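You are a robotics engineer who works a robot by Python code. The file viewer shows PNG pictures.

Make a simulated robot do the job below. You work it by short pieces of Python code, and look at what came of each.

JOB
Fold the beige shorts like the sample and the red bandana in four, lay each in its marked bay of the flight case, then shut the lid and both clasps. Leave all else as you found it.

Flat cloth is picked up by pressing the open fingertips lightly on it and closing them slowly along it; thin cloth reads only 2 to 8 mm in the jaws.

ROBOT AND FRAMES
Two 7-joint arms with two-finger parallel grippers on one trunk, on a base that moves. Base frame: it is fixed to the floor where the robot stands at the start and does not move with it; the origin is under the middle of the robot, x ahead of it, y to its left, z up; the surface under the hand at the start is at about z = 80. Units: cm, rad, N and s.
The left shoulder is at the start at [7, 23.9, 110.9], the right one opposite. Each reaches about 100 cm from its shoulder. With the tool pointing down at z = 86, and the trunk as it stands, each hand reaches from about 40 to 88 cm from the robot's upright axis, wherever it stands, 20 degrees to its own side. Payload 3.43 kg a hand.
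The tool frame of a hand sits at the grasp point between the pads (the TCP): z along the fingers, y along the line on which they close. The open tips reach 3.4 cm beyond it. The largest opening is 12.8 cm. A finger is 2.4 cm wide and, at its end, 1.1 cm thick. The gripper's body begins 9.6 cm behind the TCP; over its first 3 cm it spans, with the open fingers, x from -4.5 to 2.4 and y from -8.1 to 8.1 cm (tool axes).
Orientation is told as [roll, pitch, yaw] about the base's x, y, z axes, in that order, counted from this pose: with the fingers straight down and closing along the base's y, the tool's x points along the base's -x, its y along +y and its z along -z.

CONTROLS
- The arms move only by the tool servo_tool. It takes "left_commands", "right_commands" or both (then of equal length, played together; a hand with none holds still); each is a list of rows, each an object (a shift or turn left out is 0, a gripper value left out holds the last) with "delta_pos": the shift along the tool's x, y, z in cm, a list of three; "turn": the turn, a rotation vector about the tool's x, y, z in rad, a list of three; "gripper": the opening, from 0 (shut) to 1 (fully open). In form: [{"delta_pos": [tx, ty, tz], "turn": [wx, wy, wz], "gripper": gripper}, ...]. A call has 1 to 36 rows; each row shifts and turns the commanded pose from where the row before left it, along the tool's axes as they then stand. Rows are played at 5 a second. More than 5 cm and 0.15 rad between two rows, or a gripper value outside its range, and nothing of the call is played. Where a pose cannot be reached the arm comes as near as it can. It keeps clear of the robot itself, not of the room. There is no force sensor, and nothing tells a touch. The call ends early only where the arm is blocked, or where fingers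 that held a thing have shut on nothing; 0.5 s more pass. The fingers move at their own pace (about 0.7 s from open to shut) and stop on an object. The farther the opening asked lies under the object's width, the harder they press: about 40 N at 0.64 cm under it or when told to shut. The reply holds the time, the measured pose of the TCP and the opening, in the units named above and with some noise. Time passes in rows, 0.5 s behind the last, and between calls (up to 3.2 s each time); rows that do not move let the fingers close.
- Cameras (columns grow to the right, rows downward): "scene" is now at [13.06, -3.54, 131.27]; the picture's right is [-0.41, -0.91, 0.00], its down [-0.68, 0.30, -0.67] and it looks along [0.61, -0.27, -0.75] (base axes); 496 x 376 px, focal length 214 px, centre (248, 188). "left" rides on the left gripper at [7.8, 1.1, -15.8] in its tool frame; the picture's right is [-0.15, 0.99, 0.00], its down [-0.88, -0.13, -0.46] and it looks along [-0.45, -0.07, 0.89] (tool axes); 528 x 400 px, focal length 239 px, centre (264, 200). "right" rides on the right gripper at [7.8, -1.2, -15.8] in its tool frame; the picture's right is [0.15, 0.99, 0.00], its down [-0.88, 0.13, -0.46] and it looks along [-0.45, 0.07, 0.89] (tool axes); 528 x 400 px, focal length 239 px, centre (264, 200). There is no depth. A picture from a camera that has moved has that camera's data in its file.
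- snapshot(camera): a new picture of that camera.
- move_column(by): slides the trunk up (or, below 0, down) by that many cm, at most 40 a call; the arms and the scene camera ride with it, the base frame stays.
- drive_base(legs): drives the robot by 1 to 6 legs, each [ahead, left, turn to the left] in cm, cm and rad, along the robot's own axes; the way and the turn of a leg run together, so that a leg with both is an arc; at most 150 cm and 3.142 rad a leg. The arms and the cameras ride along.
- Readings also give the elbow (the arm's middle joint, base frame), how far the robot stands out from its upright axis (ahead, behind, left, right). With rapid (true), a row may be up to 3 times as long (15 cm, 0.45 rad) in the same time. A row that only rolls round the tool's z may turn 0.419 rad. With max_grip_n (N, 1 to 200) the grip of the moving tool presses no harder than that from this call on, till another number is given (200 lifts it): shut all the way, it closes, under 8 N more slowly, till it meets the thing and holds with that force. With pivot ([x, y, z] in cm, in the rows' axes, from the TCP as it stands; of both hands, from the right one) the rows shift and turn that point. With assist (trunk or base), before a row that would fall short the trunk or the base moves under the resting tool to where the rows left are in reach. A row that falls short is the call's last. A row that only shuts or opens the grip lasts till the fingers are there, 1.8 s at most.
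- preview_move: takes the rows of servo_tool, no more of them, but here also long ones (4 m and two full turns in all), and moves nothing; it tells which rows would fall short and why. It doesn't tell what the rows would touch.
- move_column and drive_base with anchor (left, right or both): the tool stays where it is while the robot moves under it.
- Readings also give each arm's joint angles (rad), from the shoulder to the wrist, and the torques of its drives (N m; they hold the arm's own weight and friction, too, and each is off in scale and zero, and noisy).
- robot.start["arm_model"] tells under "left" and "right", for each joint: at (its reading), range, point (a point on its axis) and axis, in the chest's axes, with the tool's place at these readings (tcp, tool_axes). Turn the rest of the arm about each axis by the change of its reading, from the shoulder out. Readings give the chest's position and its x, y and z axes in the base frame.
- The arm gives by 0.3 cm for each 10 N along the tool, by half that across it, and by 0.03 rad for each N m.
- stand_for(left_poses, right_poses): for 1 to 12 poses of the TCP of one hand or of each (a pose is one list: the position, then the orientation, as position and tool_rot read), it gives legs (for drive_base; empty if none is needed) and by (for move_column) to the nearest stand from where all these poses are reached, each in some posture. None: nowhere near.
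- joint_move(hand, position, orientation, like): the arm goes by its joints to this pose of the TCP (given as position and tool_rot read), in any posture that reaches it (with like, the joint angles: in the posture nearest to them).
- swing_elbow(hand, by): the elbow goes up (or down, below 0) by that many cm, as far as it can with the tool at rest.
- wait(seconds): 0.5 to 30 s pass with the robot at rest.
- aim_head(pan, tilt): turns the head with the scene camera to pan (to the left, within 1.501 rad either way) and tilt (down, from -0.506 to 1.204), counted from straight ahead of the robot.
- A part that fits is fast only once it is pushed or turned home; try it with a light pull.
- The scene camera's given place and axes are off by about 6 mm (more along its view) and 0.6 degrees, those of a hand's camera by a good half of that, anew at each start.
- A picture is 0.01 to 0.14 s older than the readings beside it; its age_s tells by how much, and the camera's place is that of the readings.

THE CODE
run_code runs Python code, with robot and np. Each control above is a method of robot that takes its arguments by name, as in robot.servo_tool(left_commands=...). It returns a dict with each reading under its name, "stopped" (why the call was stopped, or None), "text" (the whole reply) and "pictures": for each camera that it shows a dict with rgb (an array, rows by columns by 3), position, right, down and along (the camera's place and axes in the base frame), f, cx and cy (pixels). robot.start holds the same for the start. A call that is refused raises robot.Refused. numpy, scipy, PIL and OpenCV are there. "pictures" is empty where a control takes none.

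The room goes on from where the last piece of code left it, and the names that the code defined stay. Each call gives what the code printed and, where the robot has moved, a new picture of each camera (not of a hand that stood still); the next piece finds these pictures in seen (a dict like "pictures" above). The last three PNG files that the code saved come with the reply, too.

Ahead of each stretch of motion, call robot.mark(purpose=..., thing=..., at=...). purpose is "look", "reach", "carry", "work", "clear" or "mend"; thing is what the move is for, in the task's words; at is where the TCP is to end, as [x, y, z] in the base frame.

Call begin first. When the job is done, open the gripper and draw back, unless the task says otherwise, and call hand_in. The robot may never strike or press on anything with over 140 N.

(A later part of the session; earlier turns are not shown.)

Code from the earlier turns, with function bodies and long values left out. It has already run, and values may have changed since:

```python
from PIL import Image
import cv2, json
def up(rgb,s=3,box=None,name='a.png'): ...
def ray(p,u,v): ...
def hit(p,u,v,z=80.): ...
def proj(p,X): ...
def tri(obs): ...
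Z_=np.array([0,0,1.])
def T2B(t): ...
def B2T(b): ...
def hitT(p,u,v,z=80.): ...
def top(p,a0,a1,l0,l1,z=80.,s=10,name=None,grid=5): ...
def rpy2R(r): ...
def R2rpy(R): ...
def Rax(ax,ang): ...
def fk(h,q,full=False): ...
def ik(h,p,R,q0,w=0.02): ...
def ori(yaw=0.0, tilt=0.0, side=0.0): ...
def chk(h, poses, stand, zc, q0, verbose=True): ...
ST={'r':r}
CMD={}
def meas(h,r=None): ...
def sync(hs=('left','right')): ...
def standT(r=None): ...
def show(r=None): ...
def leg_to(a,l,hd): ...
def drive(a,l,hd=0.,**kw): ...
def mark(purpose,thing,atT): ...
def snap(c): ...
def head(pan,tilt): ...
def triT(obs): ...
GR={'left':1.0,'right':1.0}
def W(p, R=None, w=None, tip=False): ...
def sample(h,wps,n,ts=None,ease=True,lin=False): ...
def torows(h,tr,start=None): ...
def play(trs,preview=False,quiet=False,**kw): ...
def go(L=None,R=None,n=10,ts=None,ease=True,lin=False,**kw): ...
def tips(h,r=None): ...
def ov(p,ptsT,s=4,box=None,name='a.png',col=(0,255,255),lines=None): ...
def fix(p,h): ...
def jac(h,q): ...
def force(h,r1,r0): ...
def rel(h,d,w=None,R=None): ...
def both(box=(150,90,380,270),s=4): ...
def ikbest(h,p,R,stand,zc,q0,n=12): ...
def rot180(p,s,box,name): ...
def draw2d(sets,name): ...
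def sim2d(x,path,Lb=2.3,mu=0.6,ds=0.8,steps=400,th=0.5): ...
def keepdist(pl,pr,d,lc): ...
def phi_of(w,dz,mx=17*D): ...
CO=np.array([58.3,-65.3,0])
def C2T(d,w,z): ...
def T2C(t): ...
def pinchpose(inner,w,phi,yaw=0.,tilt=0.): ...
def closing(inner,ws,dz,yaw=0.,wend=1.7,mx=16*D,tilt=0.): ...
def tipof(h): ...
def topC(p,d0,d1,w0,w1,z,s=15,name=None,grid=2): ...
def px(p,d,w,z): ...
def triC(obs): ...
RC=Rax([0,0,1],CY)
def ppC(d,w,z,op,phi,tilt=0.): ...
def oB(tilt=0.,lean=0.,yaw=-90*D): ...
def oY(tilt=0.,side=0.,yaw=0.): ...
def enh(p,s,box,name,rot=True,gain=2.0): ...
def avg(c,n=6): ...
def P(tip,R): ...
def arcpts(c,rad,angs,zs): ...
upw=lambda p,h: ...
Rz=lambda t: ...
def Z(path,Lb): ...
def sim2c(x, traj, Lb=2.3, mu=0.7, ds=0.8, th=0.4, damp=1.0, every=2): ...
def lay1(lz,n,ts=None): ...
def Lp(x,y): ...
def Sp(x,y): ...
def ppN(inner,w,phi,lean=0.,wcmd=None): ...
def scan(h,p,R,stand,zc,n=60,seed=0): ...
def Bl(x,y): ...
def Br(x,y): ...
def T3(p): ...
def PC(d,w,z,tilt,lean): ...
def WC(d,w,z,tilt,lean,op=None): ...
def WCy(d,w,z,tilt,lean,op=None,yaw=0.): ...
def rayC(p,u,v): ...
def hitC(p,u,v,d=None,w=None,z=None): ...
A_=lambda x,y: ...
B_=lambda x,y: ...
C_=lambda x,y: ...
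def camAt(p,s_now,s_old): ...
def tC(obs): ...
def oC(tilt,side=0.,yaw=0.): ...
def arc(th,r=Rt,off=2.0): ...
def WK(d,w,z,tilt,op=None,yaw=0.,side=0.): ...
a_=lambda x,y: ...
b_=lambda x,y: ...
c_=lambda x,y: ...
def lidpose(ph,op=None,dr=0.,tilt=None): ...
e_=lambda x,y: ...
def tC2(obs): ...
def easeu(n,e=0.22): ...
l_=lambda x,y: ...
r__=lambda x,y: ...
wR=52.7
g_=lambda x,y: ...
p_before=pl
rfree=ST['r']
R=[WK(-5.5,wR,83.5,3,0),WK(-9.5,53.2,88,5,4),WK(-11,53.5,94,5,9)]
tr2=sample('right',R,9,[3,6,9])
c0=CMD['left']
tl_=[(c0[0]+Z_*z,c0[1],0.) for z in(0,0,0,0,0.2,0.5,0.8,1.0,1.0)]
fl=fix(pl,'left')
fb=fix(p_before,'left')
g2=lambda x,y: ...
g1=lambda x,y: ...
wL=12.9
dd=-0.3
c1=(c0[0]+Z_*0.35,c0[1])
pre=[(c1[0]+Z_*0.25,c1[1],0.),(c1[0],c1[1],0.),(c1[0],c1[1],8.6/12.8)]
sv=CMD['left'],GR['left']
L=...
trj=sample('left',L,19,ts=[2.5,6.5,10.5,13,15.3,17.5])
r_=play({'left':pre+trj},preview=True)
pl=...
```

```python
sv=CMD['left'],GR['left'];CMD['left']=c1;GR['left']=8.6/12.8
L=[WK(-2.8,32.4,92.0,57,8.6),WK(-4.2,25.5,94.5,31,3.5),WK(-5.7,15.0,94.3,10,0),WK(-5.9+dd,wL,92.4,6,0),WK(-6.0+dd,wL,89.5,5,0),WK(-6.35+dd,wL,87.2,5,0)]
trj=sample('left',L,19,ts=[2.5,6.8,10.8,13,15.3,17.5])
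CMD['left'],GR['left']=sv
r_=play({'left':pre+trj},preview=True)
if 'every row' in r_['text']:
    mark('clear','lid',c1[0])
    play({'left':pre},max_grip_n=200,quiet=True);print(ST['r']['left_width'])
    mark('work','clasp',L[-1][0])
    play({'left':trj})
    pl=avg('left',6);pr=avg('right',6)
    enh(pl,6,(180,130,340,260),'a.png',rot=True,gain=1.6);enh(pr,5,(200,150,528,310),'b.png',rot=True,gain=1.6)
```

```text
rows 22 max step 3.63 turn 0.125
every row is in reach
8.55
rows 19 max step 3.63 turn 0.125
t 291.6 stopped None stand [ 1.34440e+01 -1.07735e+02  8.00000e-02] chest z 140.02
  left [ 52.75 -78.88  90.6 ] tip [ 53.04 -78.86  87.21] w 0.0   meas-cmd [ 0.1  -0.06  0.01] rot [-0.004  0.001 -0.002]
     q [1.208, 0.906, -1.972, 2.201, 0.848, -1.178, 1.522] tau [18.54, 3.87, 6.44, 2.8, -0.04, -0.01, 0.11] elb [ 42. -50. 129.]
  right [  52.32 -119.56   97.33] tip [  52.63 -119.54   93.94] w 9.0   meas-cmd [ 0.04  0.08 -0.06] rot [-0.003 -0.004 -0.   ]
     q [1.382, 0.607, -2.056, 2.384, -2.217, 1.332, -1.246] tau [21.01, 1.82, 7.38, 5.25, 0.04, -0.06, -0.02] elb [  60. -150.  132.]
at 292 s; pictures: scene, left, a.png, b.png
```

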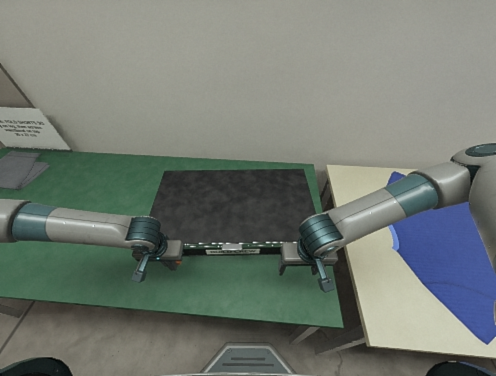

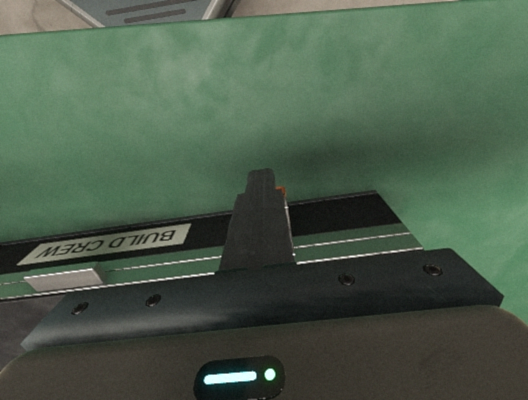

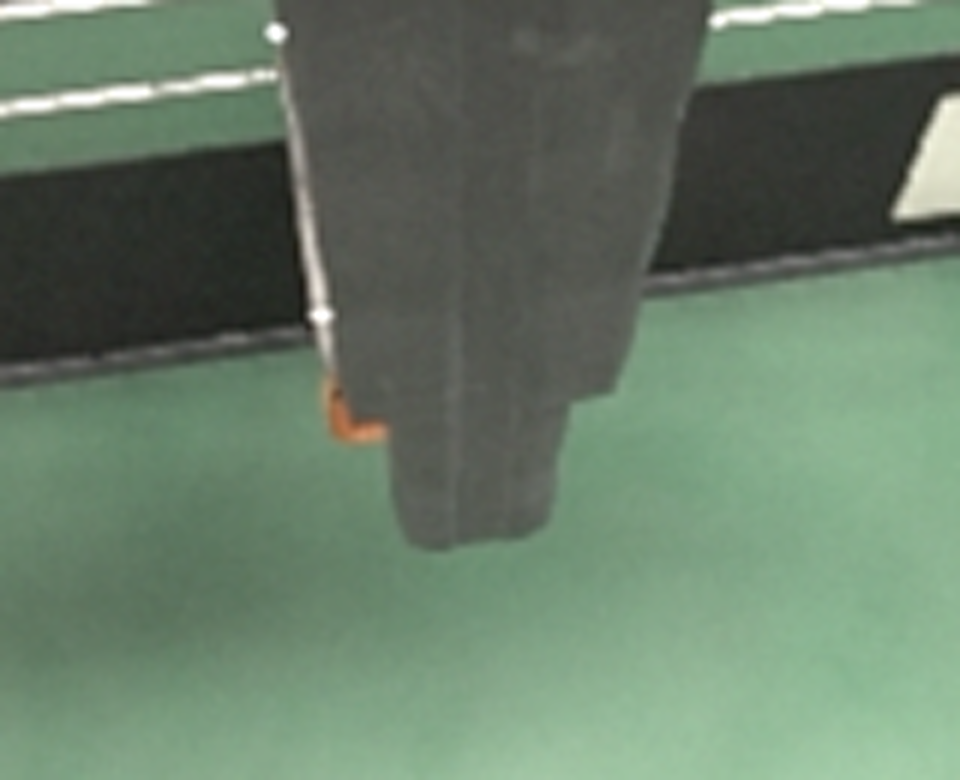

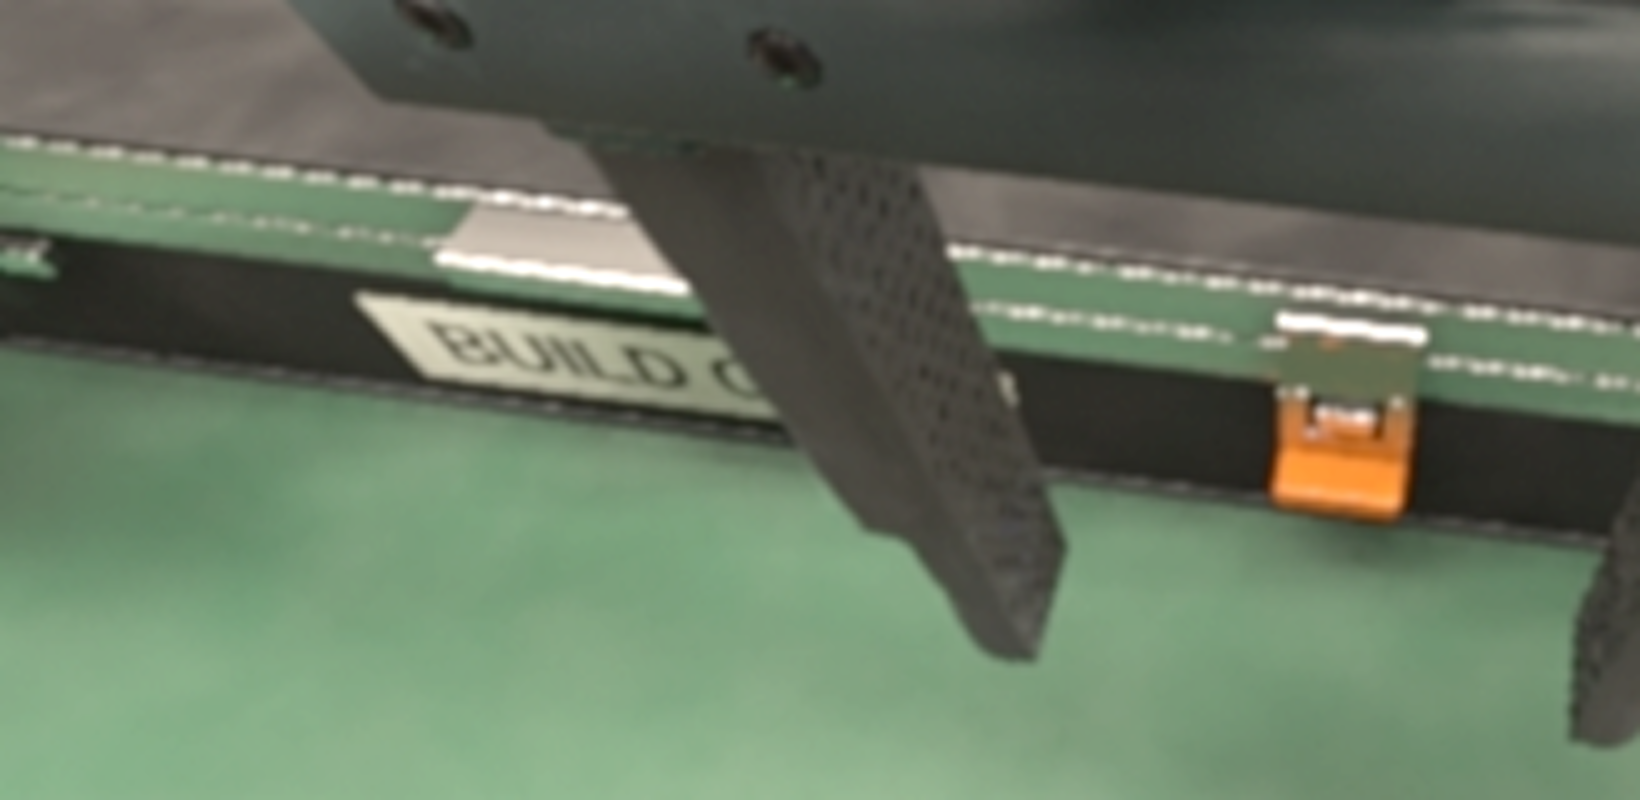

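```python
rfree=ST['r']
L=[WK(-6.35+dd,wL,85.6,5,0),WK(-5.2+dd,wL,83.8,4,0),WK(-3.7+dd,wL,82.9,3,0),WK(-2.7+dd,wL,82.7,3,0),WK(-1.75+dd,wL,82.7,3,0)]
mark('work','clasp',L[-1][0])
go(L,None,n=12,ts=[2,4,6,8,11])
print(force('left',ST['r'],rfree));p,R_=meas('left');t=RC.T@(p+3.4*R_[:,2]-CO);print(t)
pl=avg('left',6);pr=avg('right',8)
enh(pl,6,(180,130,340,260),'a.png',rot=True,gain=1.6);enh(pr,14,(470,225,528,295),'b.png',rot=True,gain=1.6)
```

```text
rows 12 max step 1.26 turn 0.010
t 294.2 stopped None stand [ 1.34220e+01 -1.07733e+02  8.20000e-02] chest z 140.01
  left [ 56.53 -78.51  86.08] tip [ 56.65 -78.51  82.68] w 0.0   meas-cmd [-0.81 -0.16 -0.02] rot [-0.004  0.015 -0.002]
     q [1.189, 0.826, -1.979, 1.976, 0.958, -1.07, 1.389] tau [29.92, 4.25, 12.63, -3.9, -3.82, 0.83, 0.05] elb [ 44. -52. 127.]
  right [  52.18 -119.57   97.36] tip [  52.49 -119.55   93.97] w 9.0   meas-cmd [-0.1   0.08 -0.03] rot [-0.003 -0.004  0.002]
     q [1.382, 0.607, -2.056, 2.381, -2.213, 1.328, -1.248] tau [21.3, 2.42, 7.77, 4.99, 0.13, -0.16, -0.11] elb [  60. -150.  132.]
[-19.1  -3.4  -0.6]
[ -2.92857984 -12.98694003  82.68234232]
at 294 s; pictures: scene, left, a.png, b.png
```

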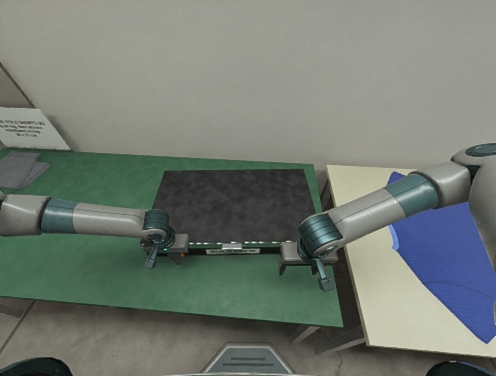

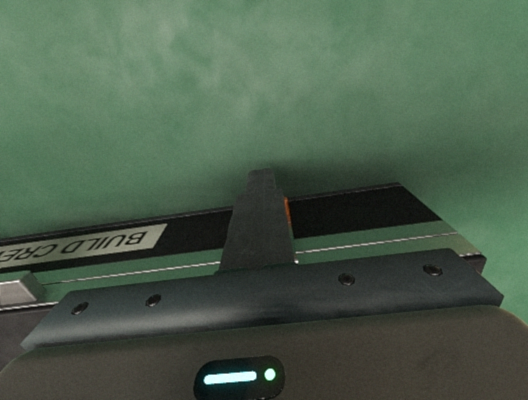

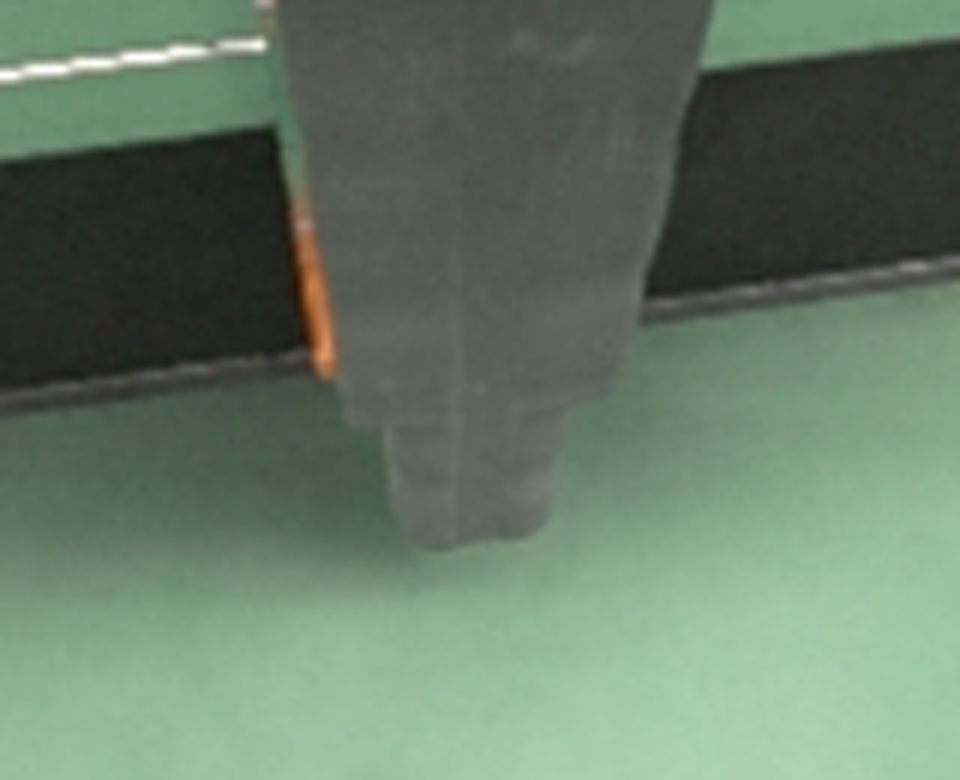

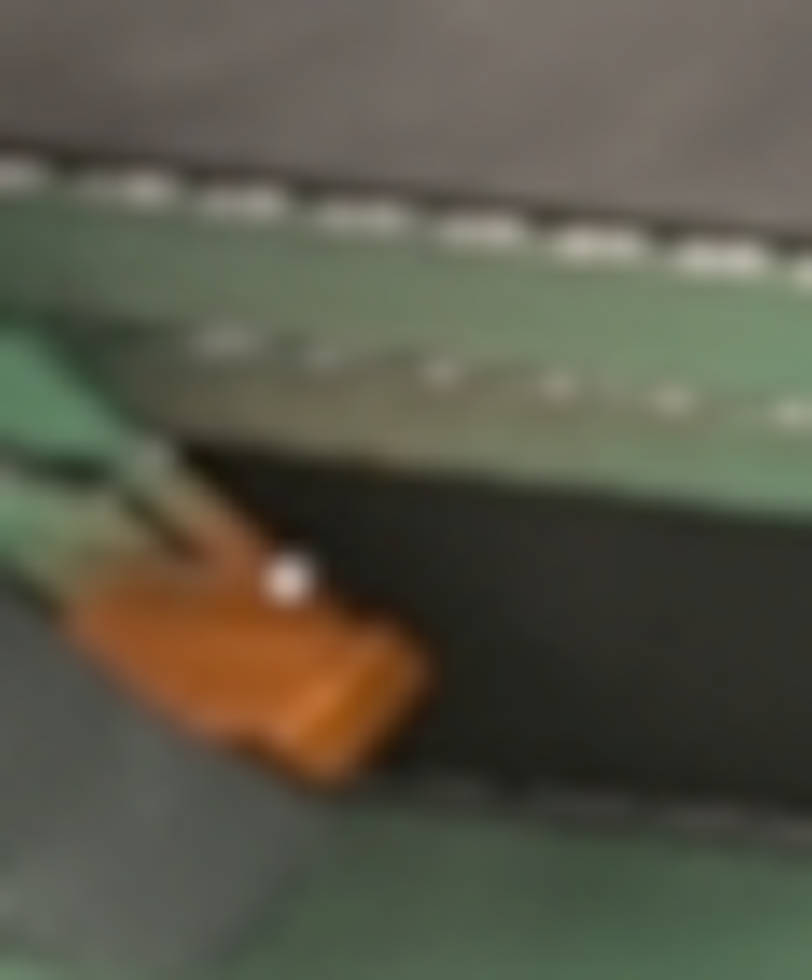

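```python
L=[WK(-5.8,wL,83.5,3,0),WK(-9.8,12.6,88,5,4),WK(-11.3,12.3,94,5,9)]
r_=go(L,None,n=9,ts=[3,6,9],preview=True)
if 'every row' in r_['text']:
    mark('clear','clasp',L[-1][0])
    go(L,None,n=9,ts=[3,6,9])
    pl=avg('left',12);pr=avg('right',12)
    A=np.ascontiguousarray(pl['rgb'][190:260,230:310][::-1,::-1]);B=np.ascontiguousarray(pr['rgb'][190:260,220:300][::-1,::-1])
    Image.fromarray(np.clip(1.4*cv2.resize(np.hstack([A,B]),None,fx=10,fy=10,interpolation=cv2.INTER_CUBIC),0,255).astype(np.uint8)).save('a.png')
    enh(pr,14,(470,225,528,295),'b.png',rot=True,gain=1.6);enh(pl,14,(0,225,58,295),'c.png',rot=True,gain=1.6)
```

```text
rows 9 max step 2.89 turn 0.015
every row is in reach
rows 9 max step 2.89 turn 0.015
t 296.6 stopped None stand [ 1.34440e+01 -1.07735e+02  8.00000e-02] chest z 139.99
  left [ 47.99 -78.73  97.35] tip [ 48.3  -78.69  93.96] w 9.0   meas-cmd [ 0.03 -0.06 -0.04] rot [ 0.002 -0.004 -0.003]
     q [1.276, 0.993, -1.953, 2.445, 0.869, -1.321, 1.604] tau [17.65, 4.04, 5.8, 2.94, 0.14, -0.05, 0.08] elb [ 40. -47. 131.]
  right [  52.32 -119.55   97.33] tip [  52.63 -119.53   93.94] w 9.0   meas-cmd [ 0.05  0.1  -0.06] rot [-0.003 -0.004 -0.   ]
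     q [1.382, 0.607, -2.054, 2.384, -2.215, 1.33, -1.246] tau [20.8, 1.56, 7.55, 5.39, 0.0, -0.06, 0.01] elb [  60. -150.  132.]
at 297 s; pictures: scene, left, a.png, b.png, c.png
```

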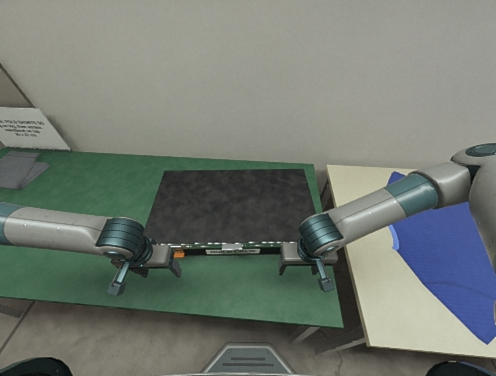

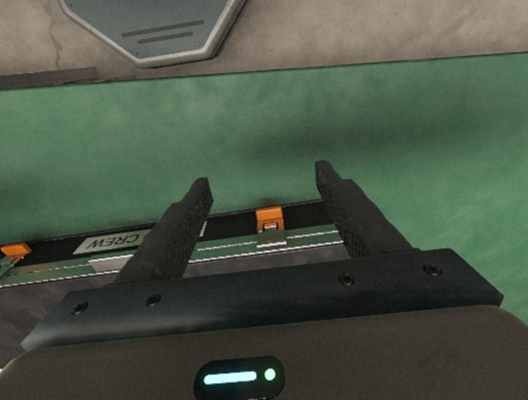

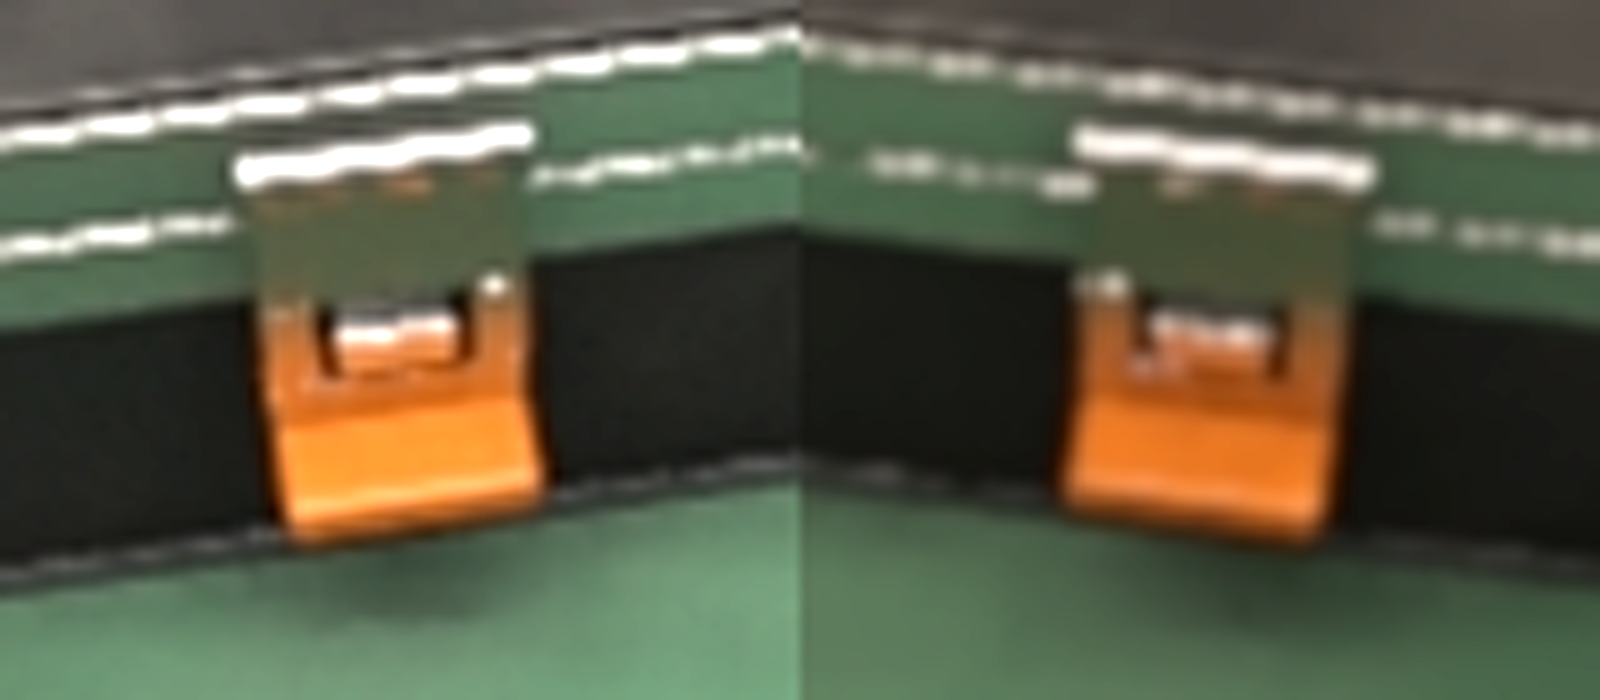

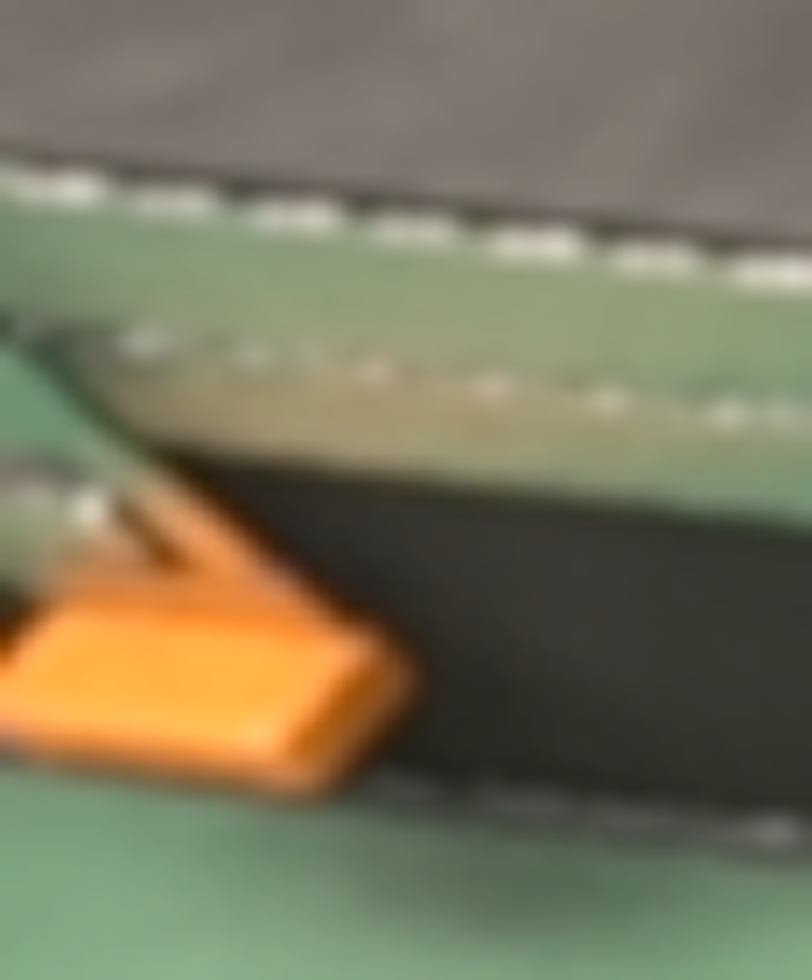

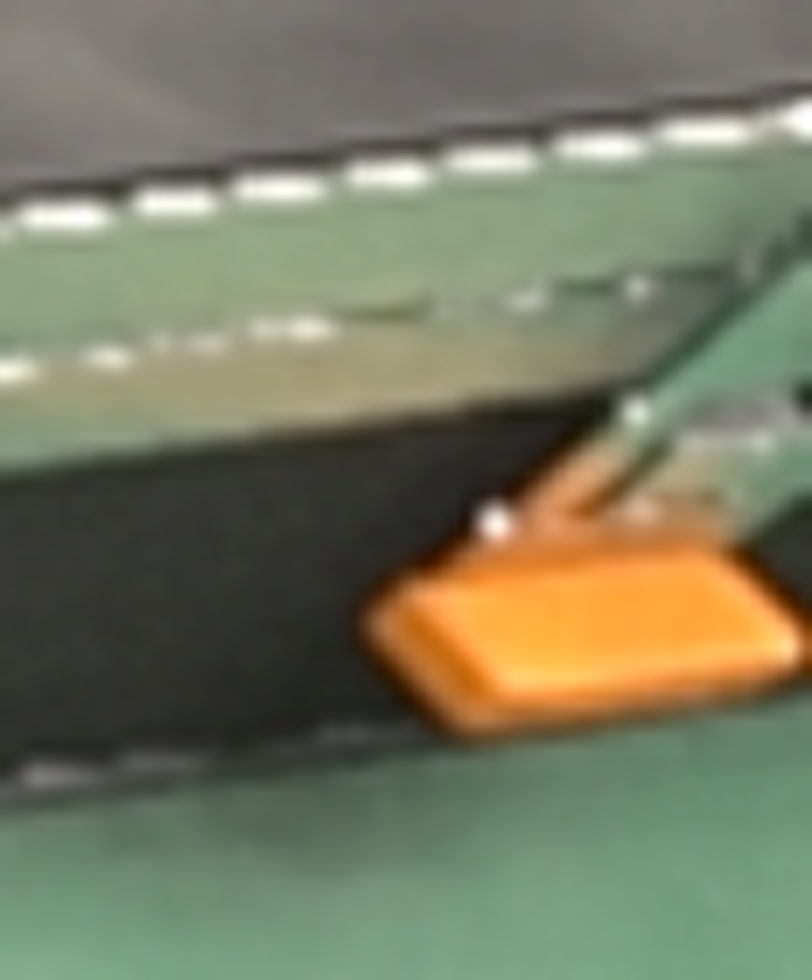

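```python
s_=standT()
mark('clear','flight case',CMD['right'][0]+np.array([-18,-1.5,0]))
drive(s_[0]-18,s_[1]-1.5,s_[2])
ps=avg('scene',8);up(ps['rgb'],3,None,'s.png')
print('case front corners',hitC(ps,0,0,z=80) if False else '')
ov(ps,None,3,None,'s.png',lines=[[C2T(0.2,0.3,90.8),C2T(0.2,65.4,90.8),C2T(37.7,65.4,90.8),C2T(37.7,0.3,90.8),C2T(0.2,0.3,90.8)],[(85.5,9.5,80.5),(85.5,40,80.5),(112,40,80.5),(112,9.5,80.5),(85.5,9.5,80.5)]])
```

```text
t 298.9 stopped None stand [-5.04700e+00 -1.09724e+02  7.70000e-02] chest z 139.99
  left [ 29.8  -80.31  97.35] tip [ 30.09 -80.28  93.96] w 9.0   meas-cmd [0. 0. 0.] rot [0. 0. 0.]
     q [1.278, 0.991, -1.953, 2.442, 0.878, -1.319, 1.6] tau [17.32, 3.96, 5.87, 2.89, 0.0, -0.08, 0.16] elb [ 22. -49. 131.]
  right [  34.07 -121.11   97.29] tip [  34.38 -121.1    93.9 ] w 9.0   meas-cmd [0. 0. 0.] rot [0. 0. 0.]
     q [1.382, 0.607, -2.054, 2.382, -2.215, 1.33, -1.246] tau [21.04, 1.36, 7.46, 5.58, -0.01, 0.0, 0.01] elb [  41. -152.  132.]
case front corners
at 299 s; pictures: scene, right, left, s.png
```

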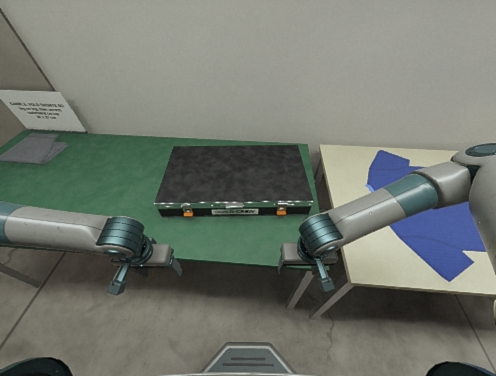

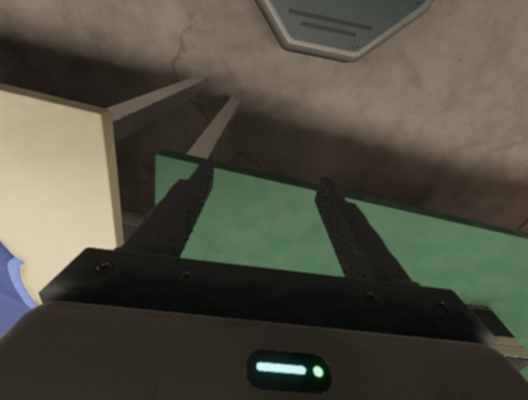

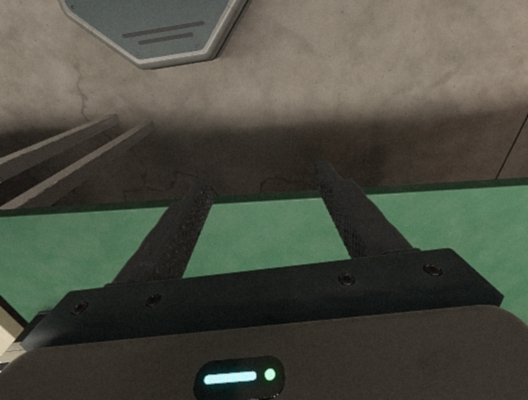

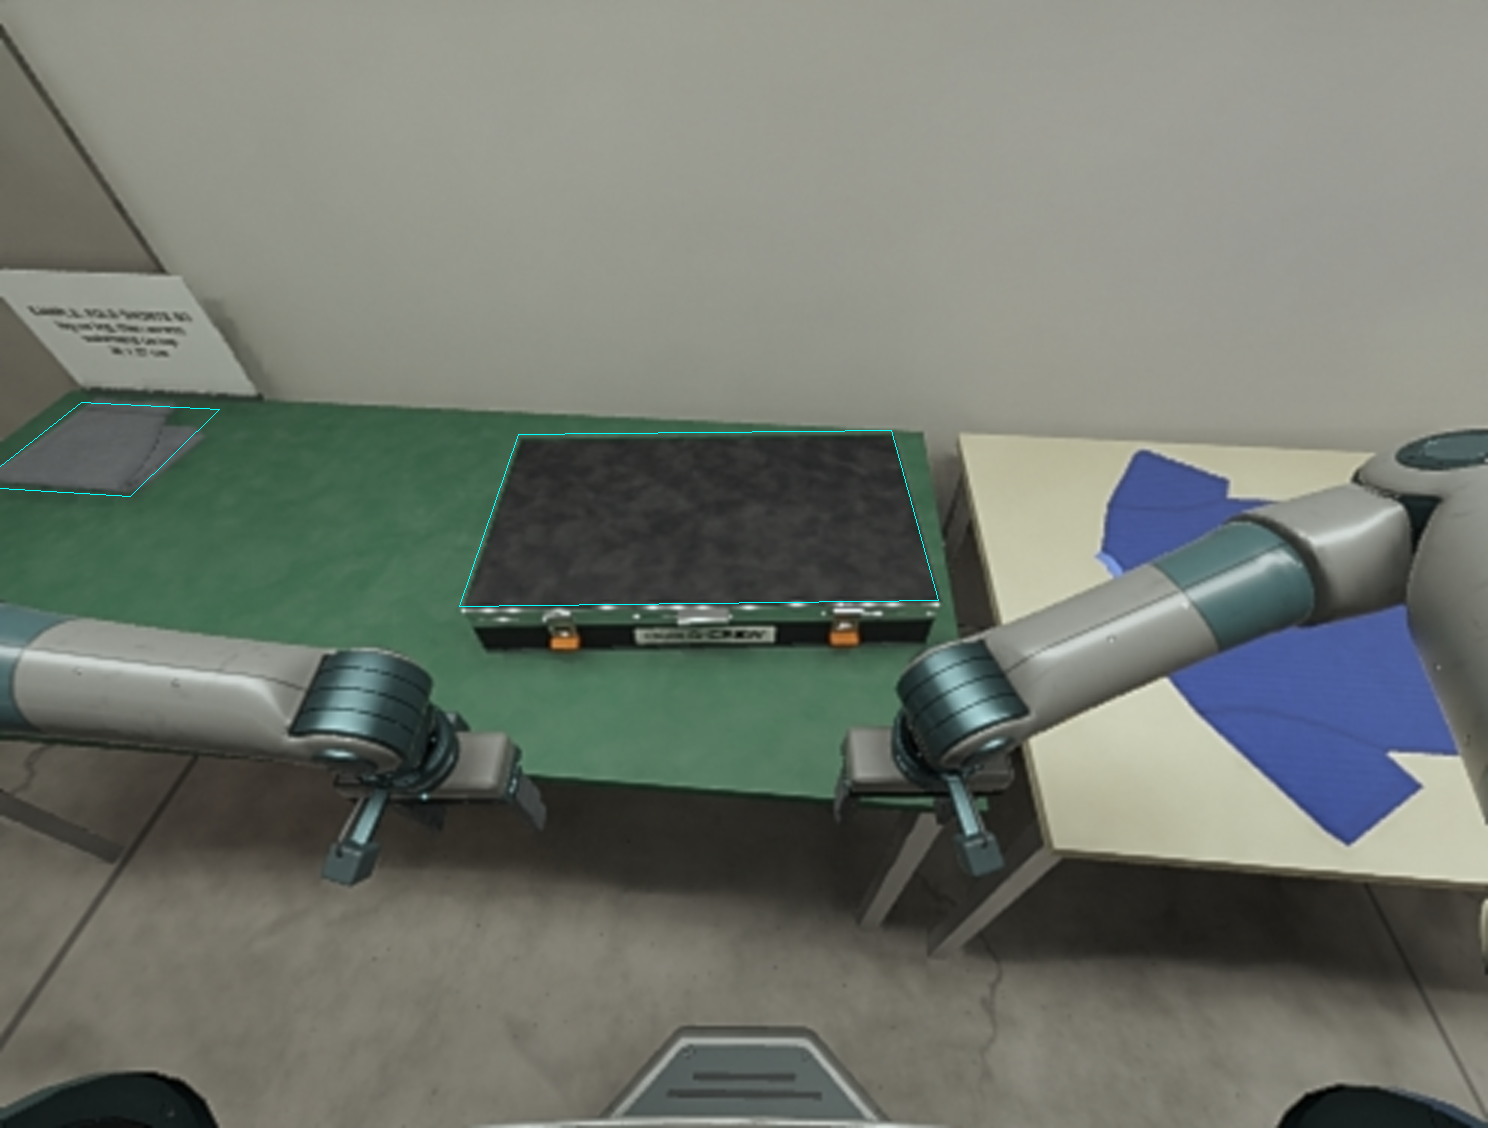

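Request:
hand_in()

```text
Handed in.
```

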